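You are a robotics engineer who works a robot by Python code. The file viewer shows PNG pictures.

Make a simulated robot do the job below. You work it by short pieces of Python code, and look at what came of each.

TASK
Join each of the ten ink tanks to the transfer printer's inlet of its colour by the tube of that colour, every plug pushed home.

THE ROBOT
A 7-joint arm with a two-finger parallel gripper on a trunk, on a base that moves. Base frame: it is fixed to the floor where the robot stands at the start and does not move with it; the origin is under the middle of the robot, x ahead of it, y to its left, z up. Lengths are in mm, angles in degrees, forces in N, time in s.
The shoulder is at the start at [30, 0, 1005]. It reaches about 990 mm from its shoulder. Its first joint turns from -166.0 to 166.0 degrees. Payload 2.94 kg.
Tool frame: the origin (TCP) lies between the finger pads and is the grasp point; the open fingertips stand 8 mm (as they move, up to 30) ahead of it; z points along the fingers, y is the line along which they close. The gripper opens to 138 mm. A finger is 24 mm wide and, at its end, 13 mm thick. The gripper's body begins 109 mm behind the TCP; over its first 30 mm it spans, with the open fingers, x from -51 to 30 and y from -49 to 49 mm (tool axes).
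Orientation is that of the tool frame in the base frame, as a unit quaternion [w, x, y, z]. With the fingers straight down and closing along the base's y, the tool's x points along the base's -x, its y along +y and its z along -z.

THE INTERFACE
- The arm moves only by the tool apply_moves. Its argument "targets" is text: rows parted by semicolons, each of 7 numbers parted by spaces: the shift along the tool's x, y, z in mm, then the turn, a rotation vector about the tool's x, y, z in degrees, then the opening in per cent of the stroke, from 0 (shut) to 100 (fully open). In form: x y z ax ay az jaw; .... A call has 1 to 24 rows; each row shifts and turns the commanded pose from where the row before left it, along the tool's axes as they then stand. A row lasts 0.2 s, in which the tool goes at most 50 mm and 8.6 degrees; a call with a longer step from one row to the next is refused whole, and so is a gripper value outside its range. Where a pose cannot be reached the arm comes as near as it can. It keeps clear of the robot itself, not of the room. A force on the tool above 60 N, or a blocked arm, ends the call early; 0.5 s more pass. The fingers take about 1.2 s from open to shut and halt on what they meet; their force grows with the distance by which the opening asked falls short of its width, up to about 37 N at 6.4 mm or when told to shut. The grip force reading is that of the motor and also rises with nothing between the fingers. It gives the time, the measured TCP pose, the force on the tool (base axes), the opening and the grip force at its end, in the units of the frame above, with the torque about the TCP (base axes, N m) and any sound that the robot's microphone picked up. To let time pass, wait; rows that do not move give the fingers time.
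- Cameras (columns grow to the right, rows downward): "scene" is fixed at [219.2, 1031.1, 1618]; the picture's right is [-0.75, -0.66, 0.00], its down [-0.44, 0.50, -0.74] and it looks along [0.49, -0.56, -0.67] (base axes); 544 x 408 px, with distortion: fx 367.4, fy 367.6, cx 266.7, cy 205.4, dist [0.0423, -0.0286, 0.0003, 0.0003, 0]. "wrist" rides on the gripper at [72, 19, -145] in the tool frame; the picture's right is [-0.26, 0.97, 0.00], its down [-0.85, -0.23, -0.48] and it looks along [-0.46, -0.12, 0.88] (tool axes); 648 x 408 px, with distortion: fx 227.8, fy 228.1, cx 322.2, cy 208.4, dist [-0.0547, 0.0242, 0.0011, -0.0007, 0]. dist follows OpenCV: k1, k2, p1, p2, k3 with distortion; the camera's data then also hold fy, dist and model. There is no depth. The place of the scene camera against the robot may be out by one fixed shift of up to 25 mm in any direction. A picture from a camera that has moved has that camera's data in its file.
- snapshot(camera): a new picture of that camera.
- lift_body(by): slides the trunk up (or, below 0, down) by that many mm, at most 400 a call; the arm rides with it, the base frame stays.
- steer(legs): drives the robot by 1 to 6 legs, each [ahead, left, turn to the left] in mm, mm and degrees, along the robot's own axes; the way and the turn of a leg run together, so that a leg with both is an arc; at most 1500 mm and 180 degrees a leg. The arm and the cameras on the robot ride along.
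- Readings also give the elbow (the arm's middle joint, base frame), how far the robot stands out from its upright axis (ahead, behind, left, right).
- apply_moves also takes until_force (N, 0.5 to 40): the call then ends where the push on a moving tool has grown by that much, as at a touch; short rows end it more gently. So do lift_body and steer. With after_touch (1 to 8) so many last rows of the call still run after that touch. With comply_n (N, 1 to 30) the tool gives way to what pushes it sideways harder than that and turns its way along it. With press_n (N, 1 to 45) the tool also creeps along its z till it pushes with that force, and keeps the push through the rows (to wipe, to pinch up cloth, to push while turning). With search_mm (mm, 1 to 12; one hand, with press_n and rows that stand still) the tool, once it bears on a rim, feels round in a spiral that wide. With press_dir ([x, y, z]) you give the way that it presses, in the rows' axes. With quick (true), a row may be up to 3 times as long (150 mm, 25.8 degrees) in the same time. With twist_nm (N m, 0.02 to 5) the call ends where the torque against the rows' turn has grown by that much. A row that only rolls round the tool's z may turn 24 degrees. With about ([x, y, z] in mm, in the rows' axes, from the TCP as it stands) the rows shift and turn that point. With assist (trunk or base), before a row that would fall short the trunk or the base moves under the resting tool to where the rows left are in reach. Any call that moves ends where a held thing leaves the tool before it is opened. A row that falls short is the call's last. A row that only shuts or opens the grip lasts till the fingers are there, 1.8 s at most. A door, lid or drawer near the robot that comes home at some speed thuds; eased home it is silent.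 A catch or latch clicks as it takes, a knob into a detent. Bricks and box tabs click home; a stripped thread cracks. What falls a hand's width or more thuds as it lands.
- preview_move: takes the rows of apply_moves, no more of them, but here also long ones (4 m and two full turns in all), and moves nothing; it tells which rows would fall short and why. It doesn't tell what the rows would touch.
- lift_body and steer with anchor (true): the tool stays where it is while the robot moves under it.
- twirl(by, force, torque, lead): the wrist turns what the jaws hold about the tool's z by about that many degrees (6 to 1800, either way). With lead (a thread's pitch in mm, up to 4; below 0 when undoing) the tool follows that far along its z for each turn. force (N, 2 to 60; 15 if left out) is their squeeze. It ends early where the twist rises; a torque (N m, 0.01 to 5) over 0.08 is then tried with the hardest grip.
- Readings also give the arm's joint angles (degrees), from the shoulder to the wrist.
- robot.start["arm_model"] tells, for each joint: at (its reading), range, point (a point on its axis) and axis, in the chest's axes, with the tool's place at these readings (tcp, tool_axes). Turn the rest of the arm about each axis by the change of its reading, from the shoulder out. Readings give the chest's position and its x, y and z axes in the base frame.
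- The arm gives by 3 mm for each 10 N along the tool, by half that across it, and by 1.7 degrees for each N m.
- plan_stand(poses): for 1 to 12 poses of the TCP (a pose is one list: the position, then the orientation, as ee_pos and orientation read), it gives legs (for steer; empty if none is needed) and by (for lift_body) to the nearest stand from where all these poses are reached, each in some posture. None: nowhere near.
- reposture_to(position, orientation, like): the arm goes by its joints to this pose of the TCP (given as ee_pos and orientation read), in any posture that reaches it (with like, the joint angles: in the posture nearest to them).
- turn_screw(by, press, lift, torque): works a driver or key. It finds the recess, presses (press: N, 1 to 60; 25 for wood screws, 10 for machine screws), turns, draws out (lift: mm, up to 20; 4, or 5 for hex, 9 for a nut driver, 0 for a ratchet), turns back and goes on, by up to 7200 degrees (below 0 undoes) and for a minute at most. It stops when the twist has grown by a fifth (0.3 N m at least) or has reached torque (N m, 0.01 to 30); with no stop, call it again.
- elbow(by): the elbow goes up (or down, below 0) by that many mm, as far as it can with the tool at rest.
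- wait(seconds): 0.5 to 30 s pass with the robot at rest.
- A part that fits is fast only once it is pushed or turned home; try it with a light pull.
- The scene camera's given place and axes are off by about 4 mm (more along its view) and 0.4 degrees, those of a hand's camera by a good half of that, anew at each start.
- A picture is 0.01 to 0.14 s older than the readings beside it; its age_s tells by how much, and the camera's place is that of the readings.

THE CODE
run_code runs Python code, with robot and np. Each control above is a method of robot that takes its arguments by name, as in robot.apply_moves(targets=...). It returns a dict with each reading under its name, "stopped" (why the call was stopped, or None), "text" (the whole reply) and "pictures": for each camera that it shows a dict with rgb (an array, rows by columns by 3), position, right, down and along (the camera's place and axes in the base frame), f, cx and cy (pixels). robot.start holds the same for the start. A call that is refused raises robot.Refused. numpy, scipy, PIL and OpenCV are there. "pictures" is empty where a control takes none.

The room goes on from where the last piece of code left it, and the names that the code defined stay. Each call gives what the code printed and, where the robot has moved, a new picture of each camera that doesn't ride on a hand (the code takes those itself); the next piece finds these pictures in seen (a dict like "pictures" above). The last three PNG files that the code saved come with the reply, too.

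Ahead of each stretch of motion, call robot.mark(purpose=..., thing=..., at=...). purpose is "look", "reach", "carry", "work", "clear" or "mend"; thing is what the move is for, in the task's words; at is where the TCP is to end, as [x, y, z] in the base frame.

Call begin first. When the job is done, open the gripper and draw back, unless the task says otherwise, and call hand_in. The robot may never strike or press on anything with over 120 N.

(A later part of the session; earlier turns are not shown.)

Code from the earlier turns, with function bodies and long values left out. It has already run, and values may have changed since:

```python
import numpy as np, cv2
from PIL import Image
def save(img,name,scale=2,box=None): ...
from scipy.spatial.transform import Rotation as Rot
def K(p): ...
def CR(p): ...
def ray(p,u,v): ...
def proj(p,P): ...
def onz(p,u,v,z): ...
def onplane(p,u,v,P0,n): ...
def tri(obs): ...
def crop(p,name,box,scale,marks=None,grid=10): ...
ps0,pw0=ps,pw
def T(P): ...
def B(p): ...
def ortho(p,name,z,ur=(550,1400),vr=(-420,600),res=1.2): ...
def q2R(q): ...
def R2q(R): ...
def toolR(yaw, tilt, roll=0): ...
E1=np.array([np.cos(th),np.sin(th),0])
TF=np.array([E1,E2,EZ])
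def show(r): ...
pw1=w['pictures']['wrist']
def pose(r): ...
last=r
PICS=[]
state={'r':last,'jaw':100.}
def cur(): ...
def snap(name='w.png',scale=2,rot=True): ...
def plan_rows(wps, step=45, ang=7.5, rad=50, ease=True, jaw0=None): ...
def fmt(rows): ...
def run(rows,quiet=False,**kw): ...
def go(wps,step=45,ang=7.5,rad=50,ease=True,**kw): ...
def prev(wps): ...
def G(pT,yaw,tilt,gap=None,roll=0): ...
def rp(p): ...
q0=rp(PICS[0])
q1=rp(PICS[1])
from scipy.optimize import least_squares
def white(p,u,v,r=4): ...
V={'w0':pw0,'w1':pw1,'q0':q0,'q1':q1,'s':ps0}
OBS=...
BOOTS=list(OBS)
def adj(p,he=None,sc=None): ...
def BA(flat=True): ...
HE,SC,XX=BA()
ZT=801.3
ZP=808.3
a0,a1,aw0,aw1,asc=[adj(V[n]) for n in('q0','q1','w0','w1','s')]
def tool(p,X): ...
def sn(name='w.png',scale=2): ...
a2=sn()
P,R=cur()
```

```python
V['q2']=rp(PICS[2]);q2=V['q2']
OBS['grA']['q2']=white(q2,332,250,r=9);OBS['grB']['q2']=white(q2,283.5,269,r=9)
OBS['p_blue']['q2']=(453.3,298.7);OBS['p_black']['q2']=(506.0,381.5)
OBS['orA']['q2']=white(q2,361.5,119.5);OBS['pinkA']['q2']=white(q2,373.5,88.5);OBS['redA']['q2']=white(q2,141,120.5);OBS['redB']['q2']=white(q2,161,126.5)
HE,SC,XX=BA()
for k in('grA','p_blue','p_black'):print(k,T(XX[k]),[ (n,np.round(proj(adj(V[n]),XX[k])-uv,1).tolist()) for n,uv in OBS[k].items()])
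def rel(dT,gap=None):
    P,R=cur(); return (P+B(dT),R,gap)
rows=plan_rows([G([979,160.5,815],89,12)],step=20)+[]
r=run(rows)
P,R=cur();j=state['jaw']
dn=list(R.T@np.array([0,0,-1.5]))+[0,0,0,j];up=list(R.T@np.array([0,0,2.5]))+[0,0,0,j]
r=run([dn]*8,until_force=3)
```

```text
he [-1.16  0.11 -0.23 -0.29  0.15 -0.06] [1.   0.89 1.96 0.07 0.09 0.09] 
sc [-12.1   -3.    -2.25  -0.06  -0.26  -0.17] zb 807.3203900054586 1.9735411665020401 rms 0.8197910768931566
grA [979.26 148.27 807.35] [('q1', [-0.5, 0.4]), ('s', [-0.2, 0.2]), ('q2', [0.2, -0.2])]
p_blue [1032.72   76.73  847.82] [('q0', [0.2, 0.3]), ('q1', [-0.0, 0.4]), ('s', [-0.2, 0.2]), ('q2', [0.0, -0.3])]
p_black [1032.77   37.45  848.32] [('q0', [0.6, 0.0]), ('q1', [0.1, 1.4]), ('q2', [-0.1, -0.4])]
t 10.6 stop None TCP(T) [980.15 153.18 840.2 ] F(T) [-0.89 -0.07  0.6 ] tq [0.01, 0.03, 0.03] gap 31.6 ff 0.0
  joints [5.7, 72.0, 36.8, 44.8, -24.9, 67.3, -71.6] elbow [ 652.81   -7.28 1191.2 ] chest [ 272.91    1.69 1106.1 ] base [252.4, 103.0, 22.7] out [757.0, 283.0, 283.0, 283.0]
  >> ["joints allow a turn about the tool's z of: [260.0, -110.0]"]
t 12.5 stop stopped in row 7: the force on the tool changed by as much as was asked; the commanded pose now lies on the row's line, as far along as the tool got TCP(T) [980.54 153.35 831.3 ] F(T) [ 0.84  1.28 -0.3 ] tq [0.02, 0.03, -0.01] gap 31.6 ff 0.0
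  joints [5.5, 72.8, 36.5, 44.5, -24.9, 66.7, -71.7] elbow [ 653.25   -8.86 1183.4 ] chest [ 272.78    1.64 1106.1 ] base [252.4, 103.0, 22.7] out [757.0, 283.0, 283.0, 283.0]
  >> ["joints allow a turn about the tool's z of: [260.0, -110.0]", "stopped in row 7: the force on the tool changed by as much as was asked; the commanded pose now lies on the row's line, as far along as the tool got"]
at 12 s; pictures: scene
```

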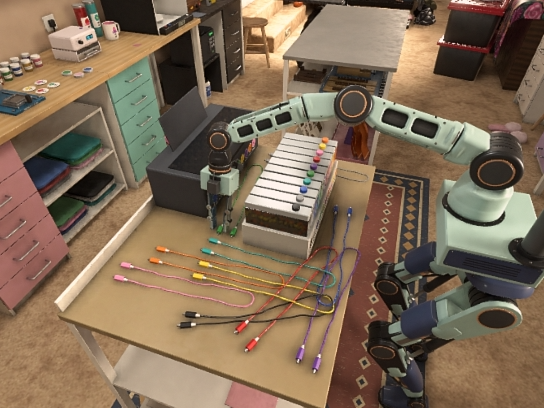

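```python
def srow(dT,jaw=None,rot=(0,0,0)):
    P,R=cur(); return list(R.T@B(dT))+list(rot)+[state['jaw'] if jaw is None else jaw]
r=run([srow([-1,1,2.5]),srow([0,0,0],0)])
a3=sn()
P,R=cur()
crop(a3,'a.png',(270,160,400,290),9,marks=proj(a3,[P+R[:,2]*26]))
```

```text
t 13.7 stop None TCP(T) [978.52 153.41 834.6 ] F(T) [-0.63  0.04  2.5 ] tq [0.0, 0.06, 0.02] gap 14.3 ff 36.9
  joints [5.7, 72.1, 36.6, 45.6, -24.9, 66.4, -71.4] elbow [ 654.37   -8.23 1189.8 ] chest [ 272.65    1.58 1106.2 ] base [252.3, 103.0, 22.7] out [755.0, 283.0, 283.0, 283.0]
  >> ["joints allow a turn about the tool's z of: [260.0, -110.0]"]
pic 3 cam [957.68  55.38 961.3 ]
at 14 s; pictures: scene, w.png, a.png
```

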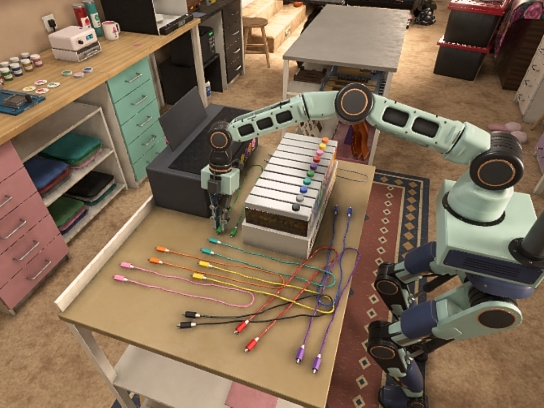

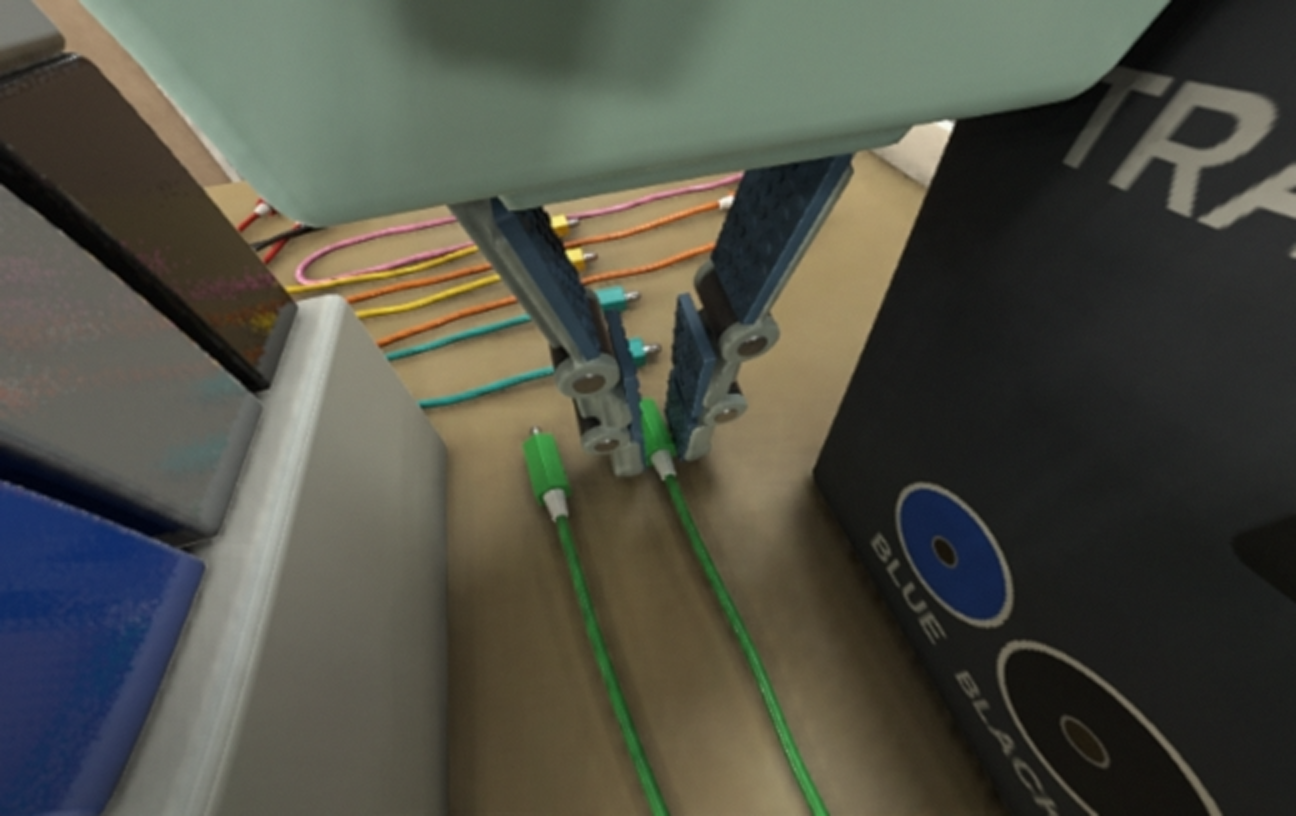

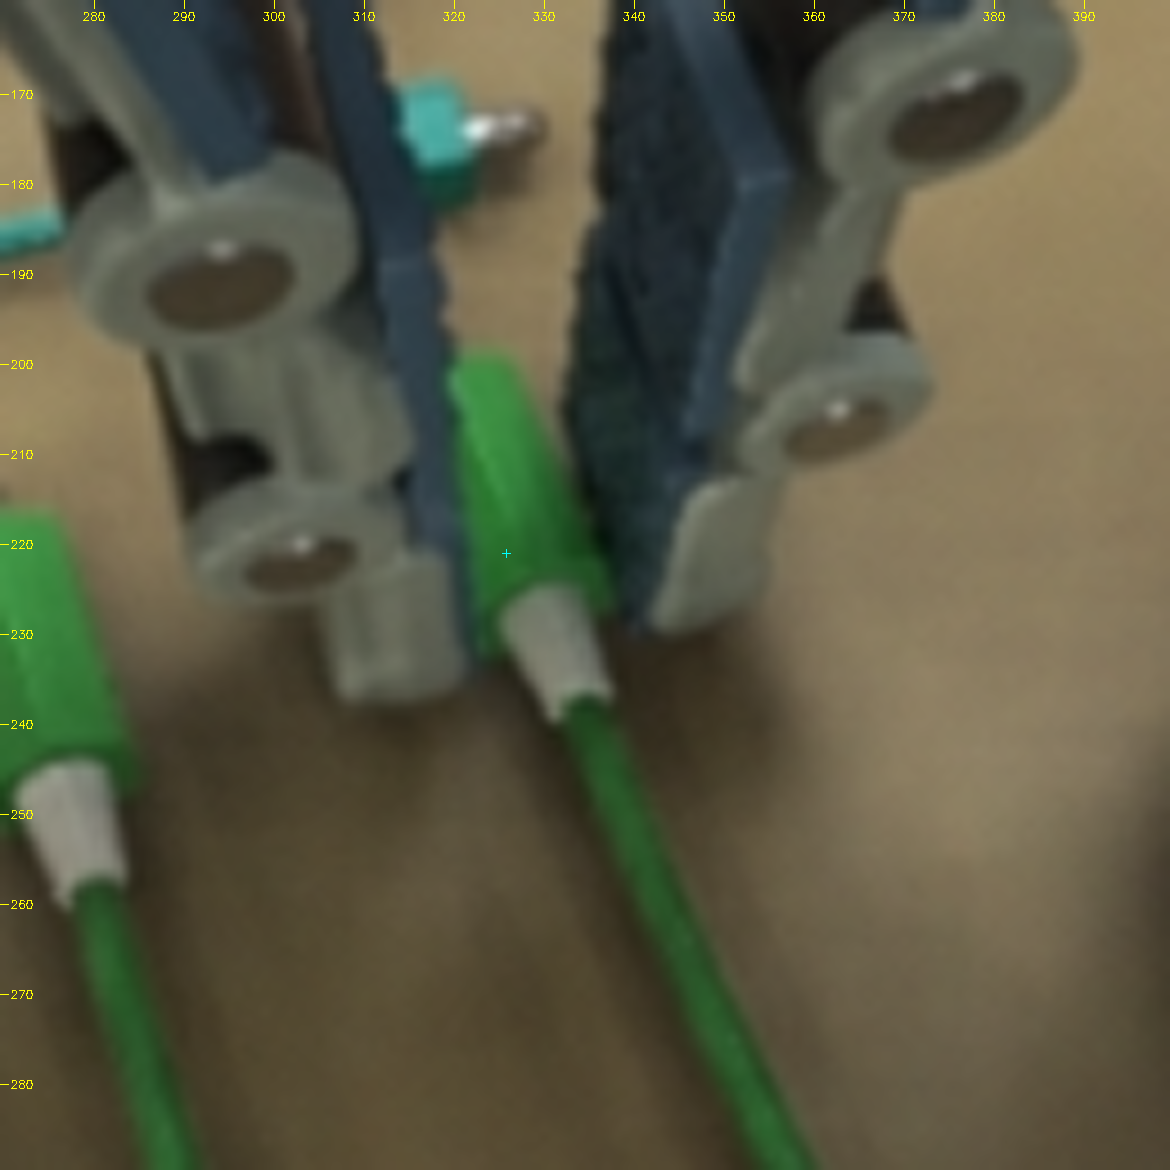

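```python
ZT=801.;ZP=808.
a3=adj(rp(PICS[3]))
for n,uv in {'bootend':(334.2,238),'rear':(330,227.7),'front top':(323.3,198.5)}.items():
    X=onz(a3,*uv,ZP+(7.5 if 'top' in n else 0));print(n,T(X),tool(a3,X), tool(a3,onplane(a3,*uv,a3['P'],a3['R'][:,1])))
V['q3']=rp(PICS[3]);q3=V['q3']
OBS['grB']['q3']=white(q3,277.5,252,r=10);OBS['p_blue']['q3']=(472.3,276);OBS['p_black']['q3']=(542,371)
for k in('grB','p_blue','p_black'):print(k,proj(a3,XX[k])-OBS[k]['q3'])
def face(p,name,u,vr,zr=(815,885),res=4,marks=()):
    vs=np.arange(vr[1],vr[0],-1/res);zs=np.arange(zr[1],zr[0],-1/res);Vv,Z=np.meshgrid(vs,zs)
    Pw=B(np.stack([np.full(Z.size,u),Vv.ravel(),Z.ravel()],1))
    uv=proj(p,Pw).astype(np.float32).reshape(Z.shape+(2,))
    im=cv2.remap(p['rgb'],uv[...,0],uv[...,1],cv2.INTER_CUBIC);raw=im.copy()
    for v in range((int(vr[0])//20+1)*20,int(vr[1]),20):
        x=int((vr[1]-v)*res);cv2.line(im,(x,0),(x,8),(255,255,0),1);cv2.putText(im,str(v),(x-12,20),0,.4,(255,255,0),1)
    for z in range((zr[0]//10+1)*10,zr[1],10):
        y=int((zr[1]-z)*res);cv2.line(im,(0,y),(8,y),(255,255,0),1);cv2.putText(im,str(z),(10,y+4),0,.4,(255,255,0),1)
    for v,z in marks: cv2.drawMarker(im,(int((vr[1]-v)*res),int((zr[1]-z)*res)),(0,255,255),cv2.MARKER_CROSS,9,1)
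    if name: Image.fromarray(im).save(name)
    return im,raw
ims=[face(adj(V[n]),None,1032.7,(-310,110),res=3.2)[0] for n in('q0','q2','q3','w1','s')]
Image.fromarray(np.vstack(ims)).save('a.png')
ims=[face(adj(V[n]),None,692,(-220,200),res=3.2)[0] for n in('w0','w1')]
Image.fromarray(np.vstack(ims)).save('b.png')
```

```text
bootend [980.6  142.39 808.  ] [16.28 -2.29 23.73] [22.02  0.    5.28]
rear [980.23 152.34 808.  ] [ 6.56 -1.71 25.8 ] [11.78 -0.   11.47]
front top [982.15 177.01 815.5 ] [-19.17  -3.09  23.62] [-6.67 -0.   -0.31]
grB [-0.96  2.12]
p_blue [0.2  2.63]
p_black [1.98 4.47]
at 14 s; pictures: a.png, b.png
```

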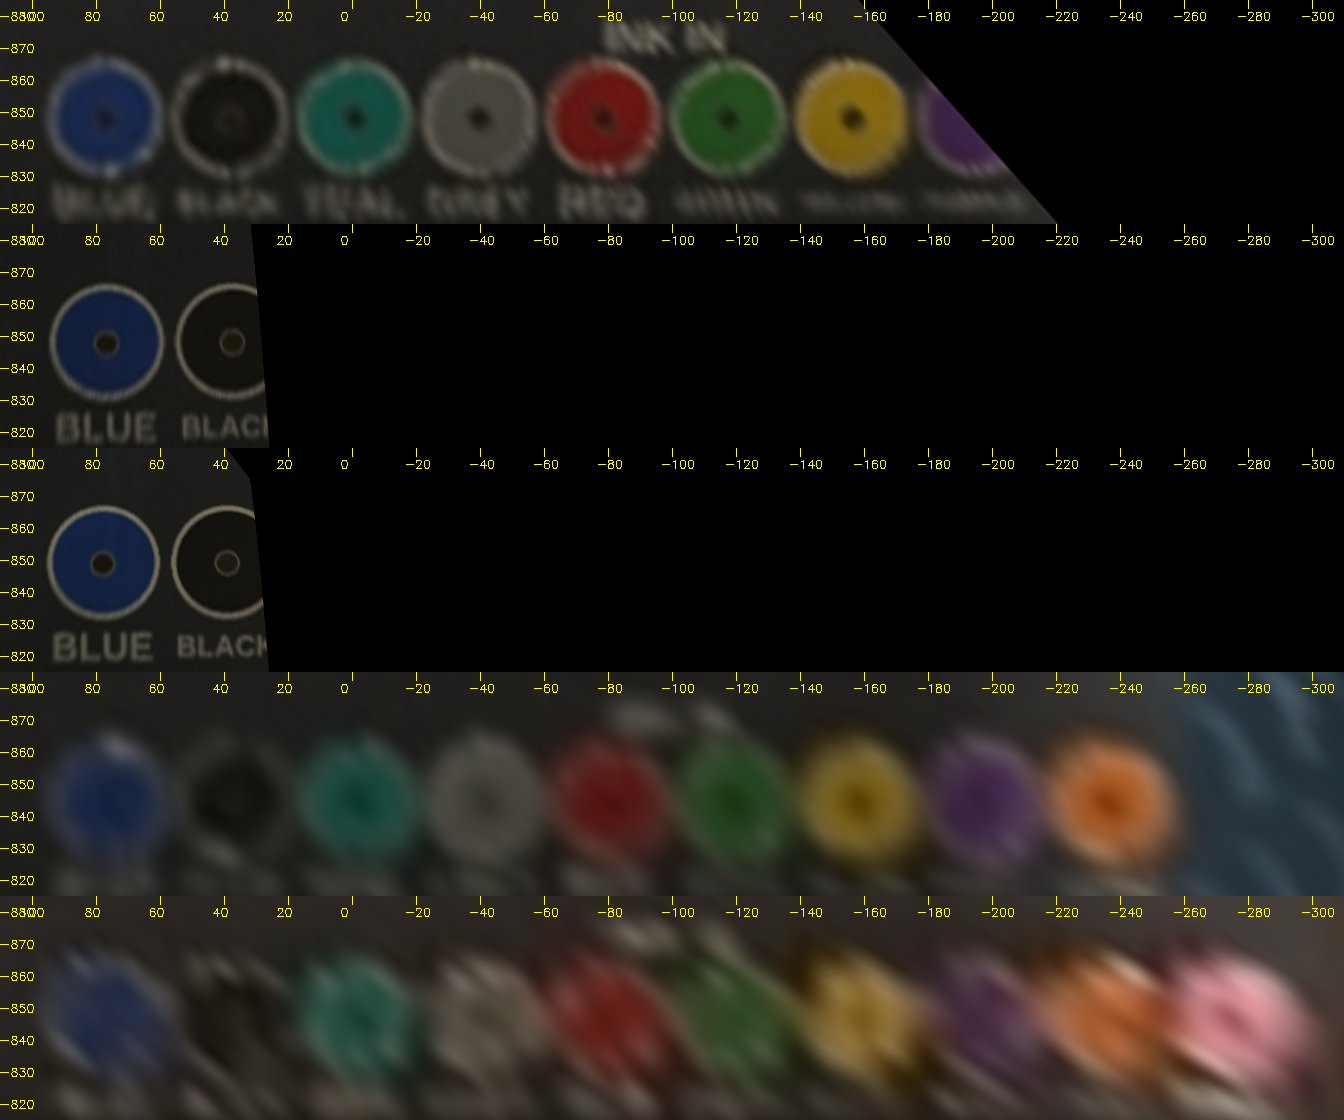

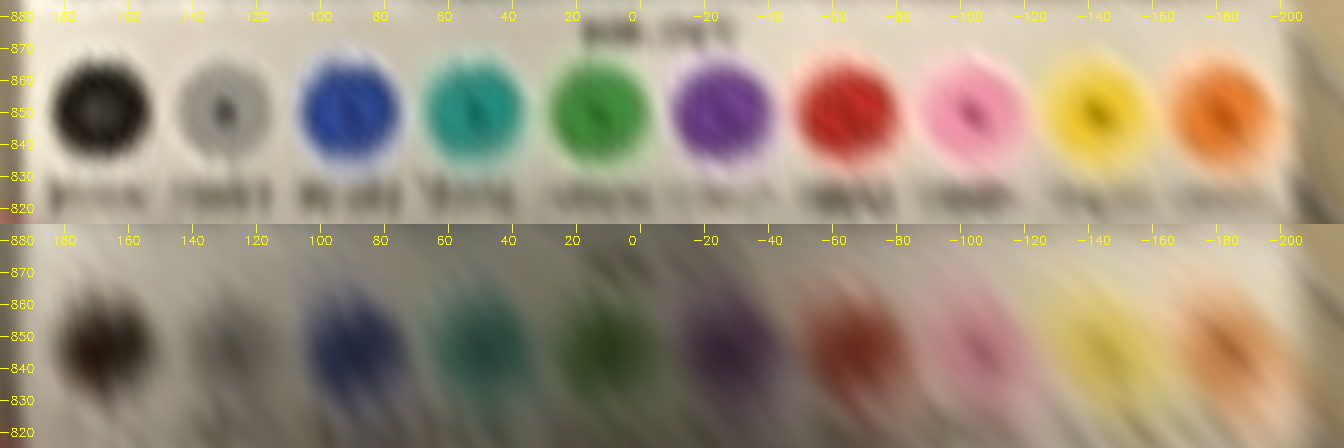

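```python
PR={c:77-39*i for i,c in enumerate('blue black teal grey red green yellow purple orange pink'.split())}
RK={c:168-39*i for i,c in enumerate('black grey blue teal green purple red pink yellow orange'.split())}
UP=1032.7;UR=692.;ZS=848.5
def TIP(tipT,tip,yaw,tilt,gap=None):
    R=toolR(yaw,tilt); return (B(tipT)-R@np.array(tip),R,gap)
tip=np.array([-28.6,-2.3,32.8])
wps=[G([976,155,880],89,12),G([970,20,900],45,12),G([980,-110,875],5,12),TIP([UP-8,PR['green'],ZS],tip,0,12)]
prev(wps)
robot.mark(purpose='carry',thing='green tube plug to the printer inlet',at=list(wps[-1][0]))
r=go(wps,step=35,ang=6)
a4=sn()
```

```text
preview: every row is in reach
t 17.8 stop None TCP(T) [ 991.13 -114.63  873.8 ] F(T) [ 0.78  0.33 -0.3 ] tq [0.03, 0.0, -0.05] gap 13.9 ff 36.8
  joints [18.4, 56.9, 14.5, 62.3, -13.1, 50.4, -4.1] elbow [ 607.82  -86.06 1273.6 ] chest [ 273.28    2.08 1105.8 ] base [252.4, 103.0, 22.7] out [742.0, 283.0, 283.0, 283.0]
  >> ["joints allow a turn about the tool's z of: [200.0, -190.0]"]
pic 4 cam [ 891.42  -95.81 1001.6 ]
at 18 s; pictures: scene, w.png
```

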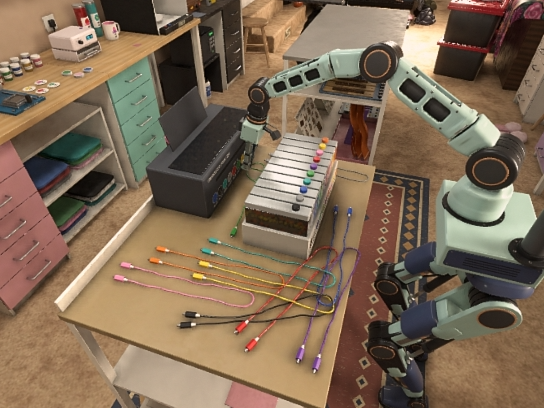

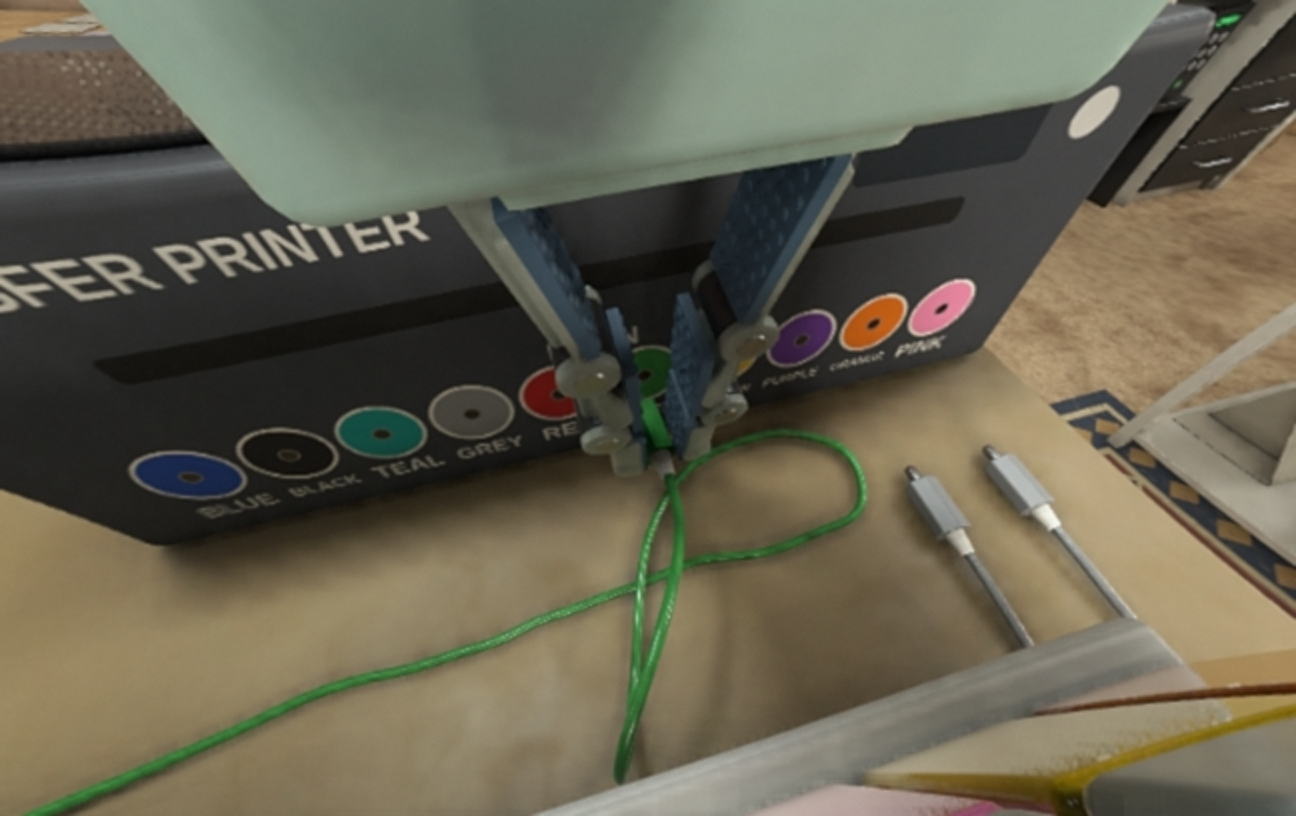

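```python
from scipy.ndimage import map_coordinates, gaussian_filter
HANDMASK=np.zeros((408,648),np.uint8)
cv2.fillPoly(HANDMASK,[np.array([(30,0),(590,0),(545,55),(455,78),(430,95),(392,175),(376,212),(356,236),(338,236),(340,245),(303,243),(287,222),(272,182),(220,108),(150,118)])],1)
def ringfit(p,U,vs,r0,x0=None,name=None,res=3.2,yaw0=0.,fixyaw=False,v0=None,zs=None):
    # finds the disc edges of a socket row; gives the row's offset (du,dv,dz) at v0, its yaw, disc radius and slope
    zs=ZS if zs is None else zs
    img=gaussian_filter(p['rgb'].astype(float),(.5,.5,0));vs=np.array(vs,float);v0=vs.mean() if v0 is None else v0
    x=np.array([0,0,0,yaw0,r0,0.]) if x0 is None else np.array(x0,float)
    ang=np.radians(np.arange(0,360,7.5))
    def pts(x,v,a,r):
        dv=v-v0+r*np.cos(a);y=np.radians(x[3])
        return B(np.stack([U+x[0]-dv*np.sin(y),v0+x[1]+dv*np.cos(y),zs+x[2]+r*np.sin(a)+dv*np.radians(x[5])],-1).reshape(-1,3))
    def samp(uv): return np.stack([map_coordinates(img[...,c],[uv[:,1],uv[:,0]],order=1,mode='nearest') for c in range(3)],-1)
    for it,w in enumerate((4,2.5,1.5,1.5)):
        obs=[]
        for v in vs:
            rr=x[4]+np.arange(-w-2,w+.01,.2);A,Rr=np.meshgrid(ang,rr,indexing='ij')
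            uv=proj(p,pts(x,v,A,Rr));ok=(uv[:,0]>1)&(uv[:,0]<646)&(uv[:,1]>1)&(uv[:,1]<406)
            ok&=HANDMASK[np.clip(uv[:,1],0,407).astype(int),np.clip(uv[:,0],0,647).astype(int)]==0
            ok=ok.reshape(A.shape).all(1)
            if ok.sum()<6: continue
            S=samp(uv).reshape(A.shape+(3,));col=np.median(S[ok,0],axis=0)
            for i in np.where(ok)[0]:
                if np.linalg.norm(S[i,0]-col)>25: continue
                d=np.linalg.norm(S[i]-S[i,0],axis=1);g=np.gradient(d);g[:8]=0;k=g.argmax()
                if k<9 or k>len(g)-3 or d[k:].max()<18: continue
                lo,hi=max(k-3,0),k+4;gg=np.clip(g[lo:hi]-g[k]*.5,0,None);re=(rr[lo:hi]*gg).sum()/gg.sum()
                obs.append((v,ang[i],*proj(p,pts(x,v,np.array([ang[i]]),np.array([re])))))
        obs=np.array(obs);rays=np.array([ray(p,a,b) for a,b in obs[:,2:]])@TF.T;C=T(p['position'])
        def resid(x):
            y=np.radians(x[3]);n=np.array([np.cos(y),np.sin(y),0]);e=np.array([-np.sin(y),np.cos(y),0]);O=np.array([U+x[0],v0+x[1],zs+x[2]])
            X=C+rays*(((O-C)@n)/(rays@n))[:,None]-O;dv=X@e
            return np.r_[(np.hypot(dv-(obs[:,0]-v0),X[:,2]-dv*np.radians(x[5]))-x[4])/.3,x[:3]/3,(x[3]-yaw0)/(.05 if fixyaw else 1),(x[4]-r0)/.5,x[5]/.2]
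        s=least_squares(resid,x,loss='cauchy');x=s.x
    sd=np.sqrt(np.diag(np.linalg.inv(s.jac.T@s.jac)))
    print('ringfit',x,'sd',sd,'n',len(obs),'mad',np.median(np.abs(s.fun[:len(obs)]))*.3)
    if name:
        im=cv2.resize(p['rgb'],None,fx=2,fy=2,interpolation=cv2.INTER_CUBIC)
        for a,b in obs[:,2:]: cv2.circle(im,(int(a*2+1),int(b*2+1)),0,(0,255,255),1)
        Image.fromarray(im).save(name)
    return x
x4=ringfit(a4,UP,list(PR.values()),16.3,name='a.png',v0=PR['green'])
P,R=cur();tp=P+R@tip
crop(a4,'b.png',(270,150,400,260),9,marks=proj(a4,[tp,tp+B([8,0,0]),B([UP+x4[0],PR['green']+x4[1],ZS+x4[2]])]))
print('tip',T(tp),'axis',T(R@toolR(0,12).T@E1))
for n,uv in {'gA tip':(455,233),'gA boot':(480,271),'gB tip':(493.5,222.5),'gB boot':(523,258)}.items(): print(n,T(onz(a4,*uv,ZP)))
```

```text
ringfit [-0.24 -1.93  0.99  0.29 15.64  0.34] sd [0.06 0.06 0.05 0.03 0.03 0.03] n 304 mad 0.14589711624621948
tip [1025.89 -116.77  847.6 ] axis [ 1.    0.01 -0.  ]
gA tip [ 973.79 -235.58  808.  ]
gA boot [ 934.67 -233.78  808.  ]
gB tip [ 973.42 -278.9   808.  ]
gB boot [ 934.37 -277.48  808.  ]
at 18 s; pictures: a.png, b.png
```

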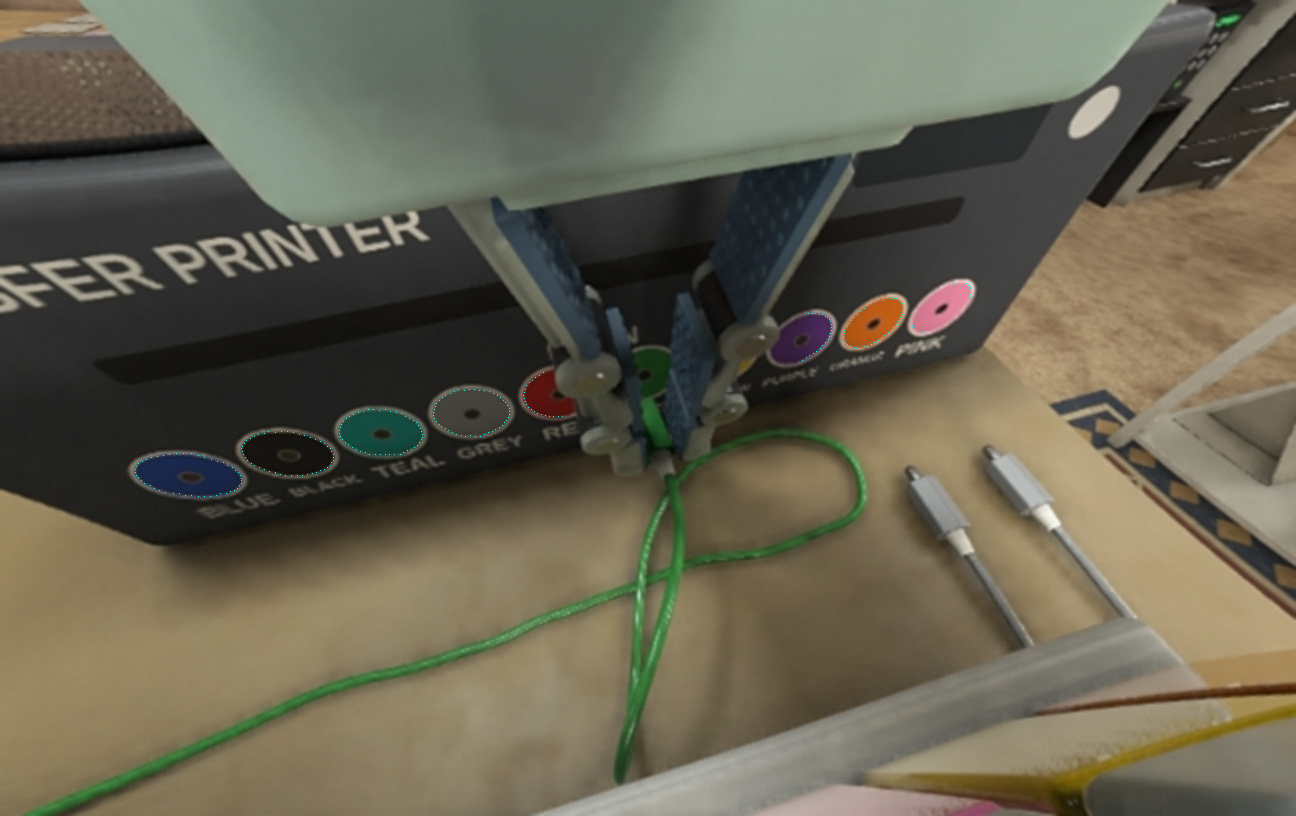

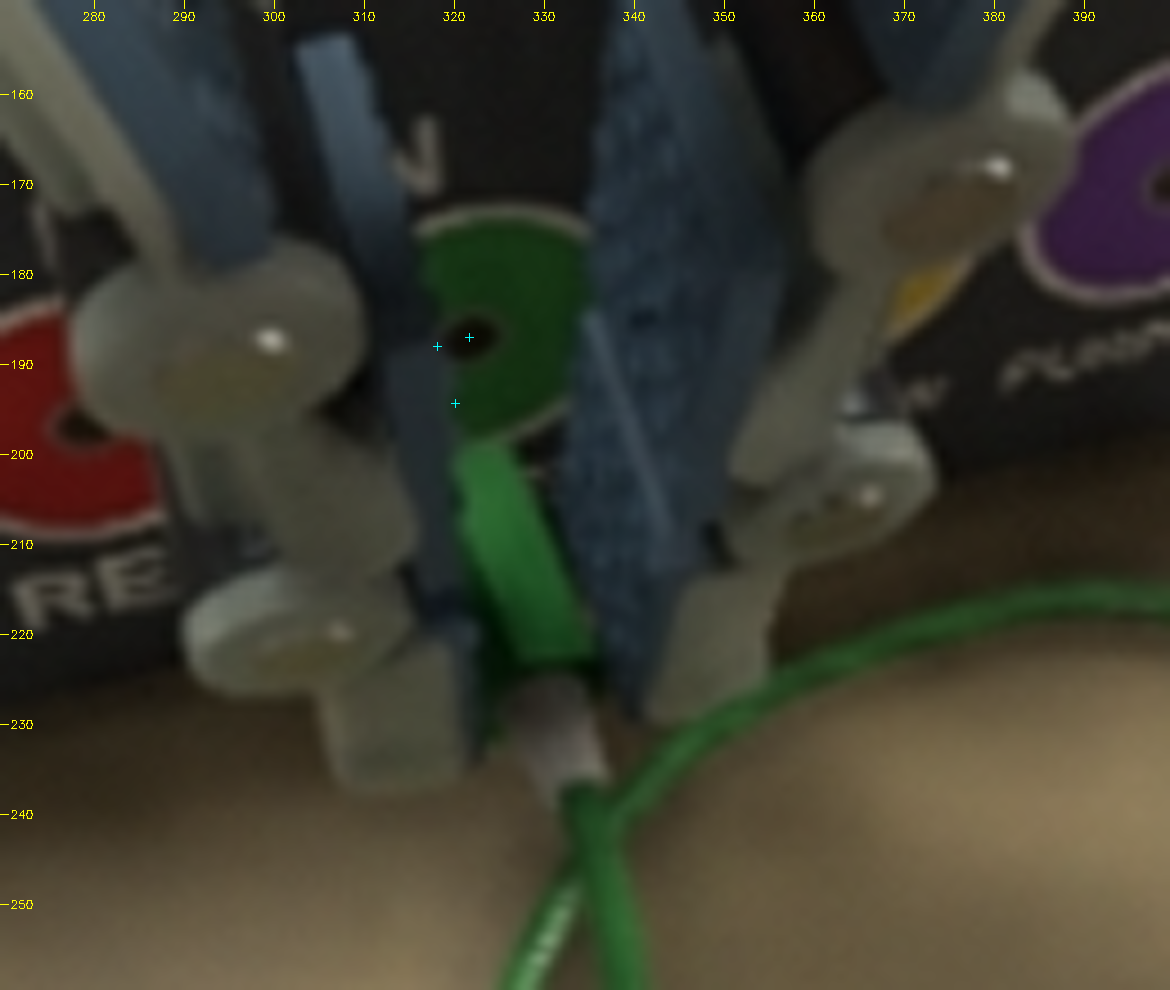

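```python
robot.mark(purpose='work',thing='green tube plug into the printer inlet',at=list(cur()[0]+B([16,-3,2])))
P0,R0=cur()
r=run([srow([2,-3.1,1.9]),srow([1,0,0]),srow([1,0,0])]+[srow([1.5,0,0])]*10,until_force=10)
print('moved',T(cur()[0]-P0))
a5=sn(None);x5=ringfit(a5,UP,list(PR.values()),15.7,v0=PR['green'])
P,R=cur();tp=P+R@tip;print('tip rel hole',T(tp)-[UP+x5[0],PR['green']+x5[1],ZS+x5[2]])
crop(a5,'b.png',(270,150,400,260),9,marks=proj(a5,[tp,B([UP+x5[0],PR['green']+x5[1],ZS+x5[2]])]))
```

```text
t 20.8 stop stopped in row 13: the force on the tool changed by as much as was asked; the commanded pose now lies on the row's line, as far along as the tool got TCP(T) [1003.51 -120.28  878.  ] F(T) [-0.97 -2.41  1.9 ] tq [-0.05, -0.04, -0.09] gap 13.6 ff 36.9
  joints [17.8, 59.2, 14.2, 57.1, -13.0, 53.3, -4.3] elbow [ 617.02  -84.38 1260.7 ] chest [ 273.11    1.93 1105.8 ] base [252.5, 103.1, 22.7] out [754.0, 283.0, 283.0, 283.0]
  >> ["joints allow a turn about the tool's z of: [200.0, -180.0]", "stopped in row 13: the force on the tool changed by as much as was asked; the commanded pose now lies on the row's line, as far along as the tool got"]
moved [12.38 -5.65  4.2 ]
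pic 5 cam [ 903.26  -98.54 1005.1 ]
ringfit [-0.69 -1.49  0.97  0.26 15.64  0.29] sd [0.06 0.06 0.06 0.03 0.03 0.03] n 311 mad 0.1734763302813871
tip rel hole [ 6.23 -3.3   2.31]
at 21 s; pictures: scene, b.png
```

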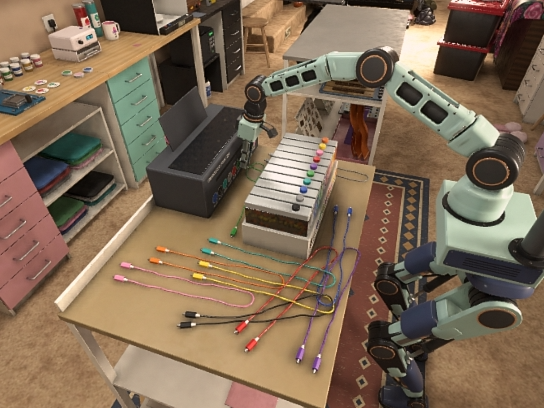

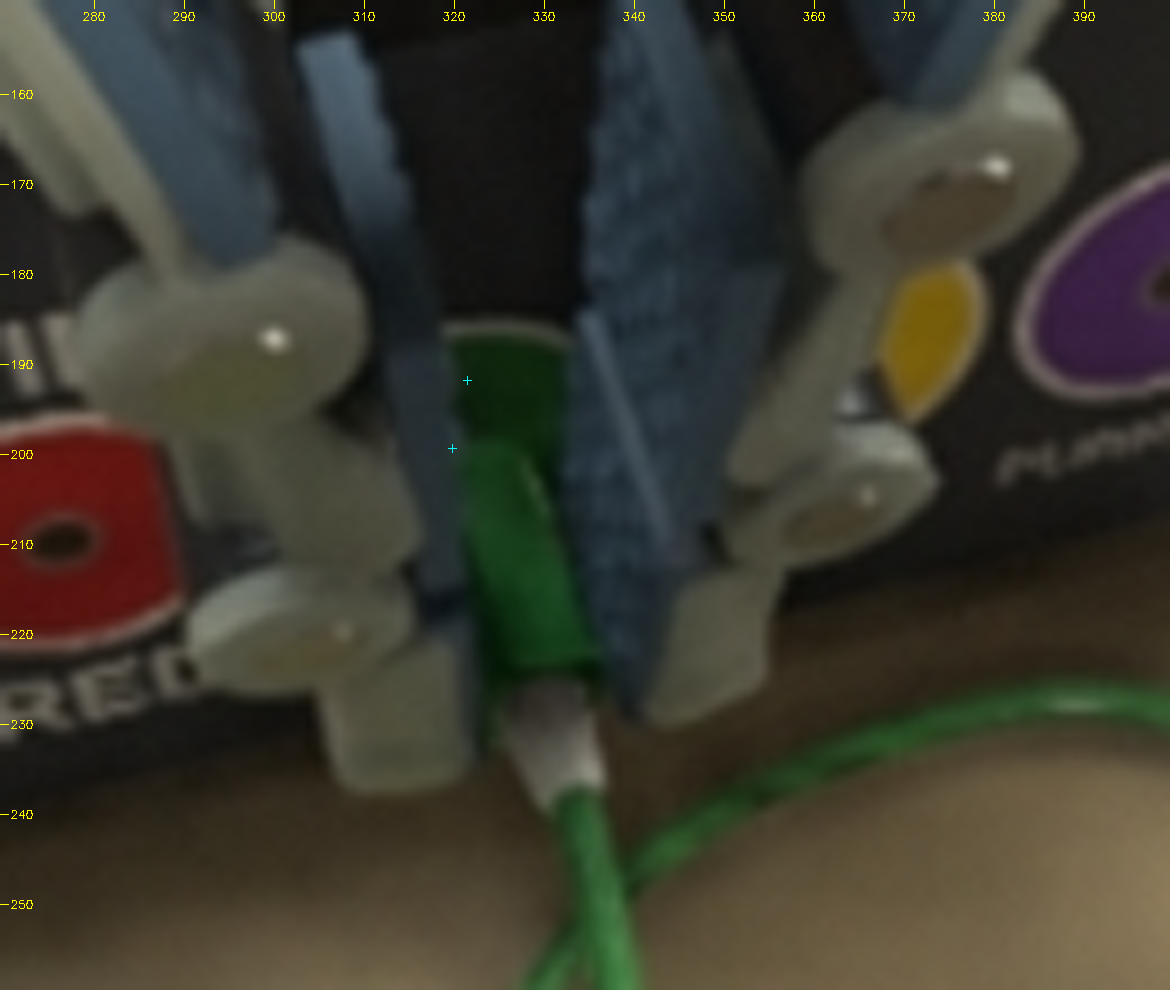

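```python
w=robot.snapshot(camera='wrist');print({k:v for k,v in w.items() if k!='pictures'});print({k:v for k,v in w['pictures']['wrist'].items() if k!='rgb'})
for p in [pw0,pw1]+PICS:
    print(p['R'].T@(p['position']-p['P']),np.degrees(Rot.from_matrix(p['R'].T@CR(p)).as_rotvec()),p['age_s'])
print(PICS[5]['position'])
```

```text
{'stopped': None, 'text': 'taken', 'taken': ''}
{'position': array([ 874.4,  247. , 1005.1]), 'right': array([-0.12,  0.99,  0.04]), 'down': array([0.77, 0.07, 0.64]), 'along': array([ 0.63,  0.11, -0.77]), 'f': 227.8, 'cx': 322.2, 'cy': 208.4, 'fy': 228.1, 'dist': array([-0.05,  0.02,  0.  , -0.  ,  0.  ]), 'model': 'radial', 'age_s': 0.042}
[  71.6   20.1 -144.9] [-19.94 -26.01 102.73] 0.028
[  70.46   19.9  -145.9 ] [-19.88 -25.93 102.69] 0.031
[  70.82   20.22 -145.82] [-19.93 -26.06 102.78] 0.049
[  70.66   18.71 -145.94] [-19.73 -26.03 102.99] 0.036
[  72.21   19.04 -145.38] [-19.89 -25.84 102.78] 0.038
[  69.87   18.53 -144.47] [-19.93 -26.06 102.75] 0.029
[  71.09   19.05 -145.64] [-20.01 -26.13 102.73] 0.053
[  72.     20.76 -145.13] [-19.74 -25.95 102.67] 0.042
[ 874.4  247.  1005.1]
at 21 s; pictures: none, as the robot has not moved
```

```python
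RC=Rot.from_matrix(np.array([p['R'].T@CR(p) for p in [pw0,pw1]+PICS])).mean().as_matrix();TC=np.array([72,19,-145.])
def fixpose(p): p['R']=CR(p)@RC.T;p['P']=p['position']-p['R']@TC
for p in [pw0,pw1]+PICS: fixpose(p)
def snap(name='w.png',scale=2,rot=True):
    p=robot.snapshot(camera='wrist')['pictures']['wrist'];fixpose(p);p['gap']=state['r']['finger_gap'];PICS.append(p)
    state['cp']=(state['r']['clock'],p['P'],p['R'])
    if name: save(p['rgb'][::-1,::-1].copy(),name,scale)
    return p
def cur():
    if state.get('cp',(None,))[0]!=state['r']['clock']: snap(None)
    return state['cp'][1].copy(),state['cp'][2].copy()
for n,i in(('q0',0),('q1',1),('q2',2),('q3',3)): V[n]=rp(PICS[i])
HE,SC,XX=BA()
for k in('grA','grB','p_blue','p_black'):print(k,T(XX[k]),[ (n,np.round(proj(adj(V[n]),XX[k])-uv,1).tolist()) for n,uv in OBS[k].items()])
a3,a4,a5=[adj(rp(PICS[i])) for i in(3,4,5)]
for i in range(6): print(i,T(PICS[i]['P']))
for n,uv in {'bootend':(334.2,238),'rear':(330,227.7),'front top':(323.3,198.5)}.items():
    X=onz(a3,*uv,XX['grB'][2]+(7.5 if 'top' in n else 0));print(n,T(X),tool(a3,X))
for a in(a4,a5):
    x=ringfit(a,UP,list(PR.values()),15.7,v0=PR['green']);print('hole in tool',tool(a,B([UP+x[0],PR['green']+x[1],ZS+x[2]])))
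```

```text
he [ 0.19 -0.16 -0.52 -0.26 -0.04 -0.09] [0.89 0.86 2.02 0.07 0.08 0.09] 
sc [-12.39  -4.49  -0.54   0.01  -0.28  -0.14] zb 808.4405796283202 2.013081955412722 rms 1.132759800241896
grA [979.54 147.23 808.41] [('q1', [-0.5, 0.6]), ('s', [-0.1, 0.1]), ('q2', [0.3, -0.3])]
grB [936.52 143.61 808.51] [('q1', [-0.1, 0.2]), ('s', [-0.5, 0.1]), ('q2', [0.7, -1.7]), ('q3', [-0.4, 0.4])]
p_blue [1032.78   76.33  849.23] [('q0', [0.4, 0.2]), ('q1', [-0.2, -0.1]), ('s', [-0.1, 0.2]), ('q2', [-0.0, -1.7]), ('q3', [0.2, 0.7])]
p_black [1033.68   37.53  848.12] [('q0', [0.1, 0.0]), ('q1', [0.2, 0.0]), ('q2', [-1.0, -3.4]), ('q3', [0.2, 0.4])]
0 [ 757.27  241.01 1056.74]
1 [990.8  150.64 932.83]
2 [979.5  157.4  861.06]
3 [979.08 155.73 834.65]
4 [ 992.23 -114.6   874.89]
5 [1003.25 -118.58  877.94]
bootend [980.87 141.42 808.51] [19.44 -2.08 22.56]
rear [980.51 151.37 808.51] [ 9.72 -1.5  24.65]
front top [982.42 176.05 816.01] [-16.02  -2.87  22.5 ]
ringfit [-1.09 -2.23  1.48  0.31 15.61  0.31] sd [0.06 0.06 0.06 0.03 0.03 0.03] n 304 mad 0.1592123561174139
hole in tool [-33.27  -5.83  32.59]
ringfit [-1.54 -1.79  1.43  0.29 15.62  0.25] sd [0.06 0.06 0.06 0.03 0.03 0.04] n 311 mad 0.17755438522073244
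hole in tool [-21.63  -0.99  33.1 ]
at 21 s; pictures: none, as the robot has not moved
```

```python
P0,R0=cur()
r=run([srow([0,0,0])]*6,press_n=20,press_dir=list(R0.T@E1))
print('moved',T(cur()[0]-P0))
a6=adj(rp(PICS[-1]));x=ringfit(a6,UP,list(PR.values()),15.7,v0=PR['green']);H=B([UP+x[0],PR['green']+x[1],ZS+x[2]]);print('hole in tool',tool(a6,H))
crop(a6,'b.png',(270,150,400,260),9,marks=proj(a6,[H]))
```

```text
t 22.2 stop None TCP(T) [1007.68 -119.59  877.2 ] F(T) [-18.15  -2.48   4.8 ] tq [-0.22, 0.43, -0.14] gap 13.6 ff 36.7
  joints [16.9, 62.0, 14.0, 51.4, -13.0, 57.7, -4.6] elbow [ 624.15  -83.28 1246.3 ] chest [ 270.96    1.94 1104.2 ] base [252.2, 103.0, 22.7] out [762.0, 283.0, 283.0, 283.0]
  >> ['mean force: [-10.14, -7.06, 3.54]', "joints allow a turn about the tool's z of: [200.0, -180.0]", 'heard: snap']
moved [5.47 0.28 0.15]
ringfit [-1.27 -1.56  0.86  0.16 15.63  0.28] sd [0.05 0.06 0.06 0.03 0.03 0.04] n 323 mad 0.19307855141731167
hole in tool [-17.17  -1.02  32.35]
at 22 s; pictures: scene, b.png
```

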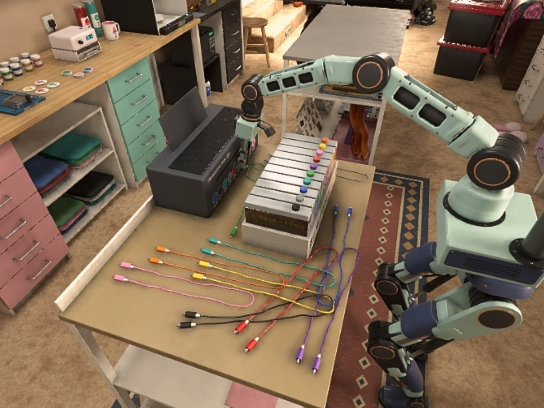

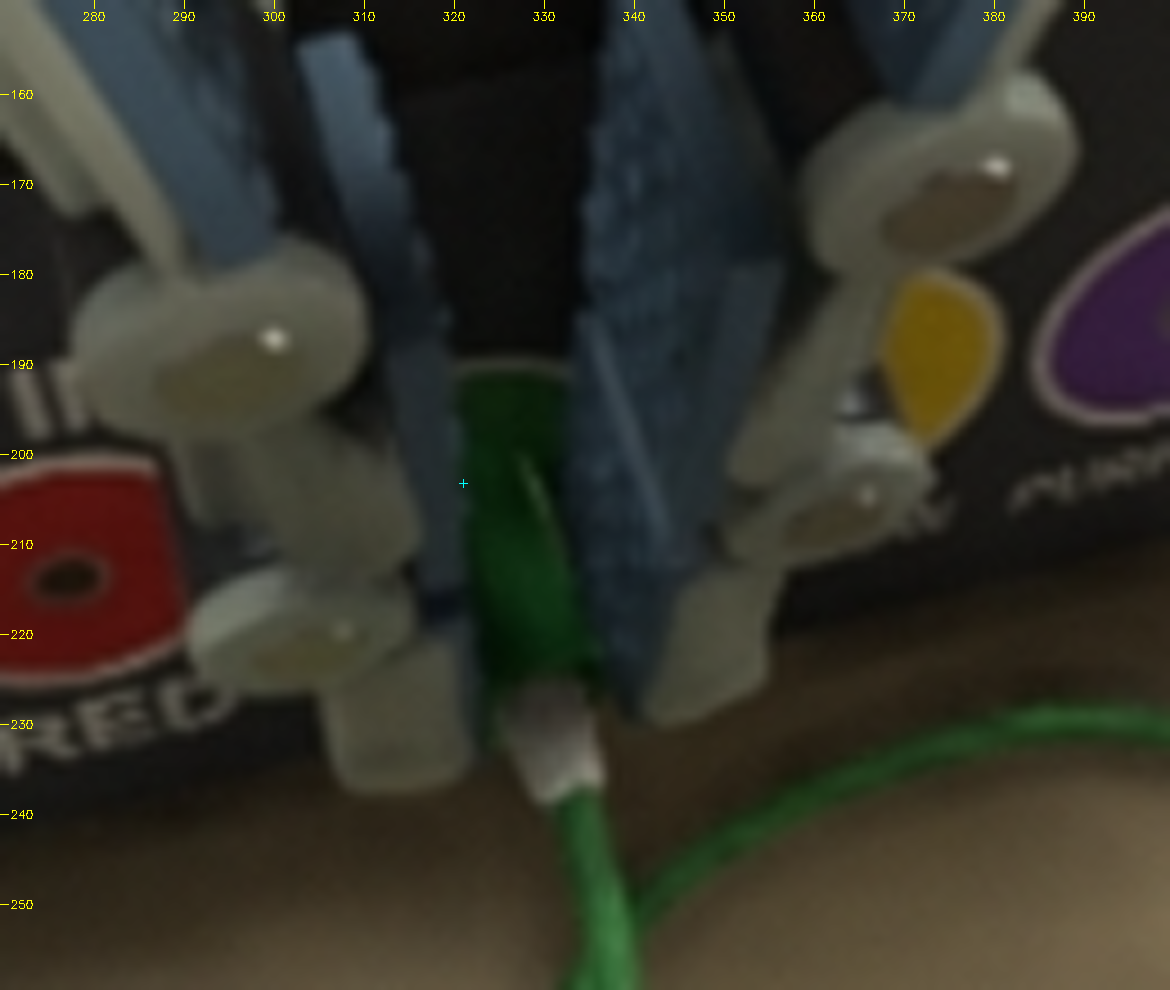

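```python
P0,R0=cur()
r=run([srow([-2.5,0,0]),srow([-2.5,0,0]),srow([0,0,0]),srow([0,0,0])])
print('moved',T(cur()[0]-P0))
F=T(r['wrist_force'])
if F[0]<3:
    r=run([srow([-.7,0,0])]*6,until_force=float(np.clip(4-F[0],2,10)))
    print('moved',T(cur()[0]-P0))
a7=adj(rp(PICS[-1]));x=ringfit(a7,UP,list(PR.values()),15.7,v0=PR['green']);H=B([UP+x[0],PR['green']+x[1],ZS+x[2]]);print('hole in tool',tool(a7,H))
```

```text
t 23.1 stop None TCP(T) [1007.62 -118.38  877.8 ] F(T) [-7.98 -3.46  1.7 ] tq [-0.15, 0.17, -0.12] gap 13.6 ff 37.3
  joints [17.2, 60.4, 13.9, 54.7, -13.0, 54.8, -4.2] elbow [ 620.2   -82.65 1251.8 ] chest [ 272.55    1.62 1103.9 ] base [252.4, 103.0, 22.7] out [759.0, 283.0, 283.0, 283.0]
  >> ['mean force: [-6.0, -5.79, 2.09]', "joints allow a turn about the tool's z of: [200.0, -180.0]"]
moved [-0.75  0.27 -0.31]
t 24.5 stop None TCP(T) [1007.27 -118.46  877.6 ] F(T) [-2.7  -2.68  1.4 ] tq [-0.06, 0.06, -0.1] gap 13.6 ff 36.6
  joints [17.5, 59.8, 14.0, 55.9, -12.9, 53.6, -4.3] elbow [ 616.85  -85.07 1256.1 ] chest [ 273.      1.65 1103.9 ] base [252.4, 103.0, 22.7] out [757.0, 283.0, 283.0, 283.0]
  >> ["joints allow a turn about the tool's z of: [200.0, -180.0]"]
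moved [-0.33  0.41 -0.13]
ringfit [-0.71 -1.36  1.37  0.34 15.63  0.29] sd [0.05 0.06 0.06 0.03 0.03 0.04] n 325 mad 0.18358155856356007
hole in tool [-17.24  -1.23  32.39]
at 25 s; pictures: scene
```

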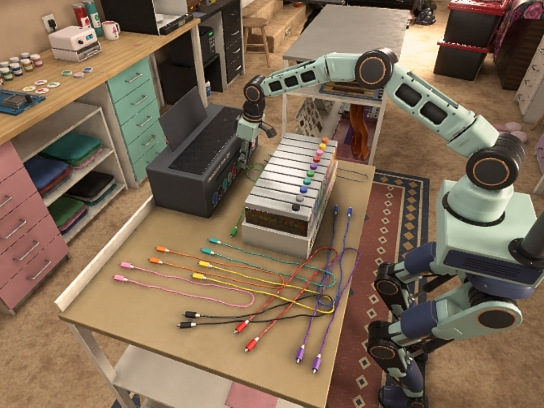

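```python
P0,R0=cur()
r=run([srow([-1,0,0])]*7,until_force=6.5)
print('moved',T(cur()[0]-P0))
def hole(row,c,a=None,name=None):
    a=adj(rp(PICS[-1])) if a is None else a
    U,D,r0=(UP,PR,15.65) if row=='P' else (UR,RK,R0K)
    x=ringfit(a,U,list(D.values()),r0,v0=D[c],name=name);H=B([U+x[0],D[c]+x[1],ZS+x[2]]);print('hole T',T(H),'in tool',tool(a,H));return H,a,x
R0K=15.65
H,a,x=hole('P','green')
```

```text
t 25.9 stop stopped in row 4: the force on the tool changed by as much as was asked; the commanded pose now lies on the row's line, as far along as the tool got TCP(T) [1006.04 -119.36  878.  ] F(T) [ 1.89 -2.27  0.7 ] tq [-0.04, 0.01, -0.07] gap 13.6 ff 36.9
  joints [17.5, 59.1, 13.9, 57.4, -12.9, 52.2, -3.9] elbow [ 616.56  -82.58 1261.3 ] chest [ 271.98    2.07 1105.1 ] base [252.3, 103.0, 22.7] out [756.0, 283.0, 283.0, 283.0]
  >> ["joints allow a turn about the tool's z of: [200.0, -180.0]", "stopped in row 4: the force on the tool changed by as much as was asked; the commanded pose now lies on the row's line, as far along as the tool got"]
moved [-1.44 -0.02 -0.32]
ringfit [-1.66 -1.69  1.34  0.21 15.62  0.22] sd [0.05 0.06 0.06 0.03 0.03 0.03] n 325 mad 0.18196894234732852
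hole T [1031.04 -119.69  849.84] in tool [-17.44  -1.3   32.42]
at 26 s; pictures: scene
```

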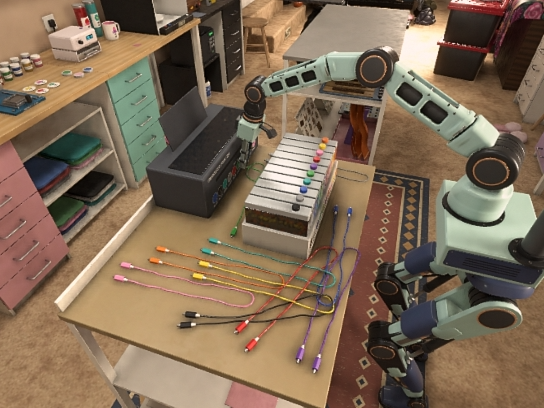

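```python
import time
ZP=807.;ZS=849.5;UP=1031.5
PR={c:v-1.7 for c,v in PR.items()}
def look(name='w.png',scale=2):
    cur();p=PICS[-1]
    if name: save(p['rgb'][::-1,::-1].copy(),name,scale)
    return adj(rp(p))
def here(dT=(0,0,0),gap=None):
    P,R=cur();return (P+B(dT),R,gap)
robot.mark(purpose='clear',thing='green tube plug',at=list(cur()[0]+B([-3,0,50])))
r=run([srow([0,0,0],25/1.38)],quiet=True)
robot.mark(purpose='reach',thing='green tube, second plug',at=list(G([942,157,808],92,12)[0]))
r=go([here([-3,0,50]),G([970,-60,915],20,12),G([958,120,905],80,12,34),G([950,157,862],92,12,36)],step=40,ang=7)
a=look()
```

```text
  >> ['mean force: [0.84, -0.44, 0.23]', "joints allow a turn about the tool's z of: [200.0, -180.0]"]
t 30.5 stop None TCP(T) [951.11 146.69 889.2 ] F(T) [-0.19 -0.46  0.  ] tq [-0.03, 0.03, 0.01] gap 34.9 ff 0.1
  joints [9.1, 62.6, 36.6, 56.4, -21.9, 66.3, -73.2] elbow [ 634.41  -26.92 1247.9 ] chest [ 271.92    2.2  1105.1 ] base [252.4, 103.0, 22.7] out [729.0, 283.0, 283.0, 283.0]
  >> ["joints allow a turn about the tool's z of: [270.0, -110.0]"]
at 31 s; pictures: scene, w.png
```

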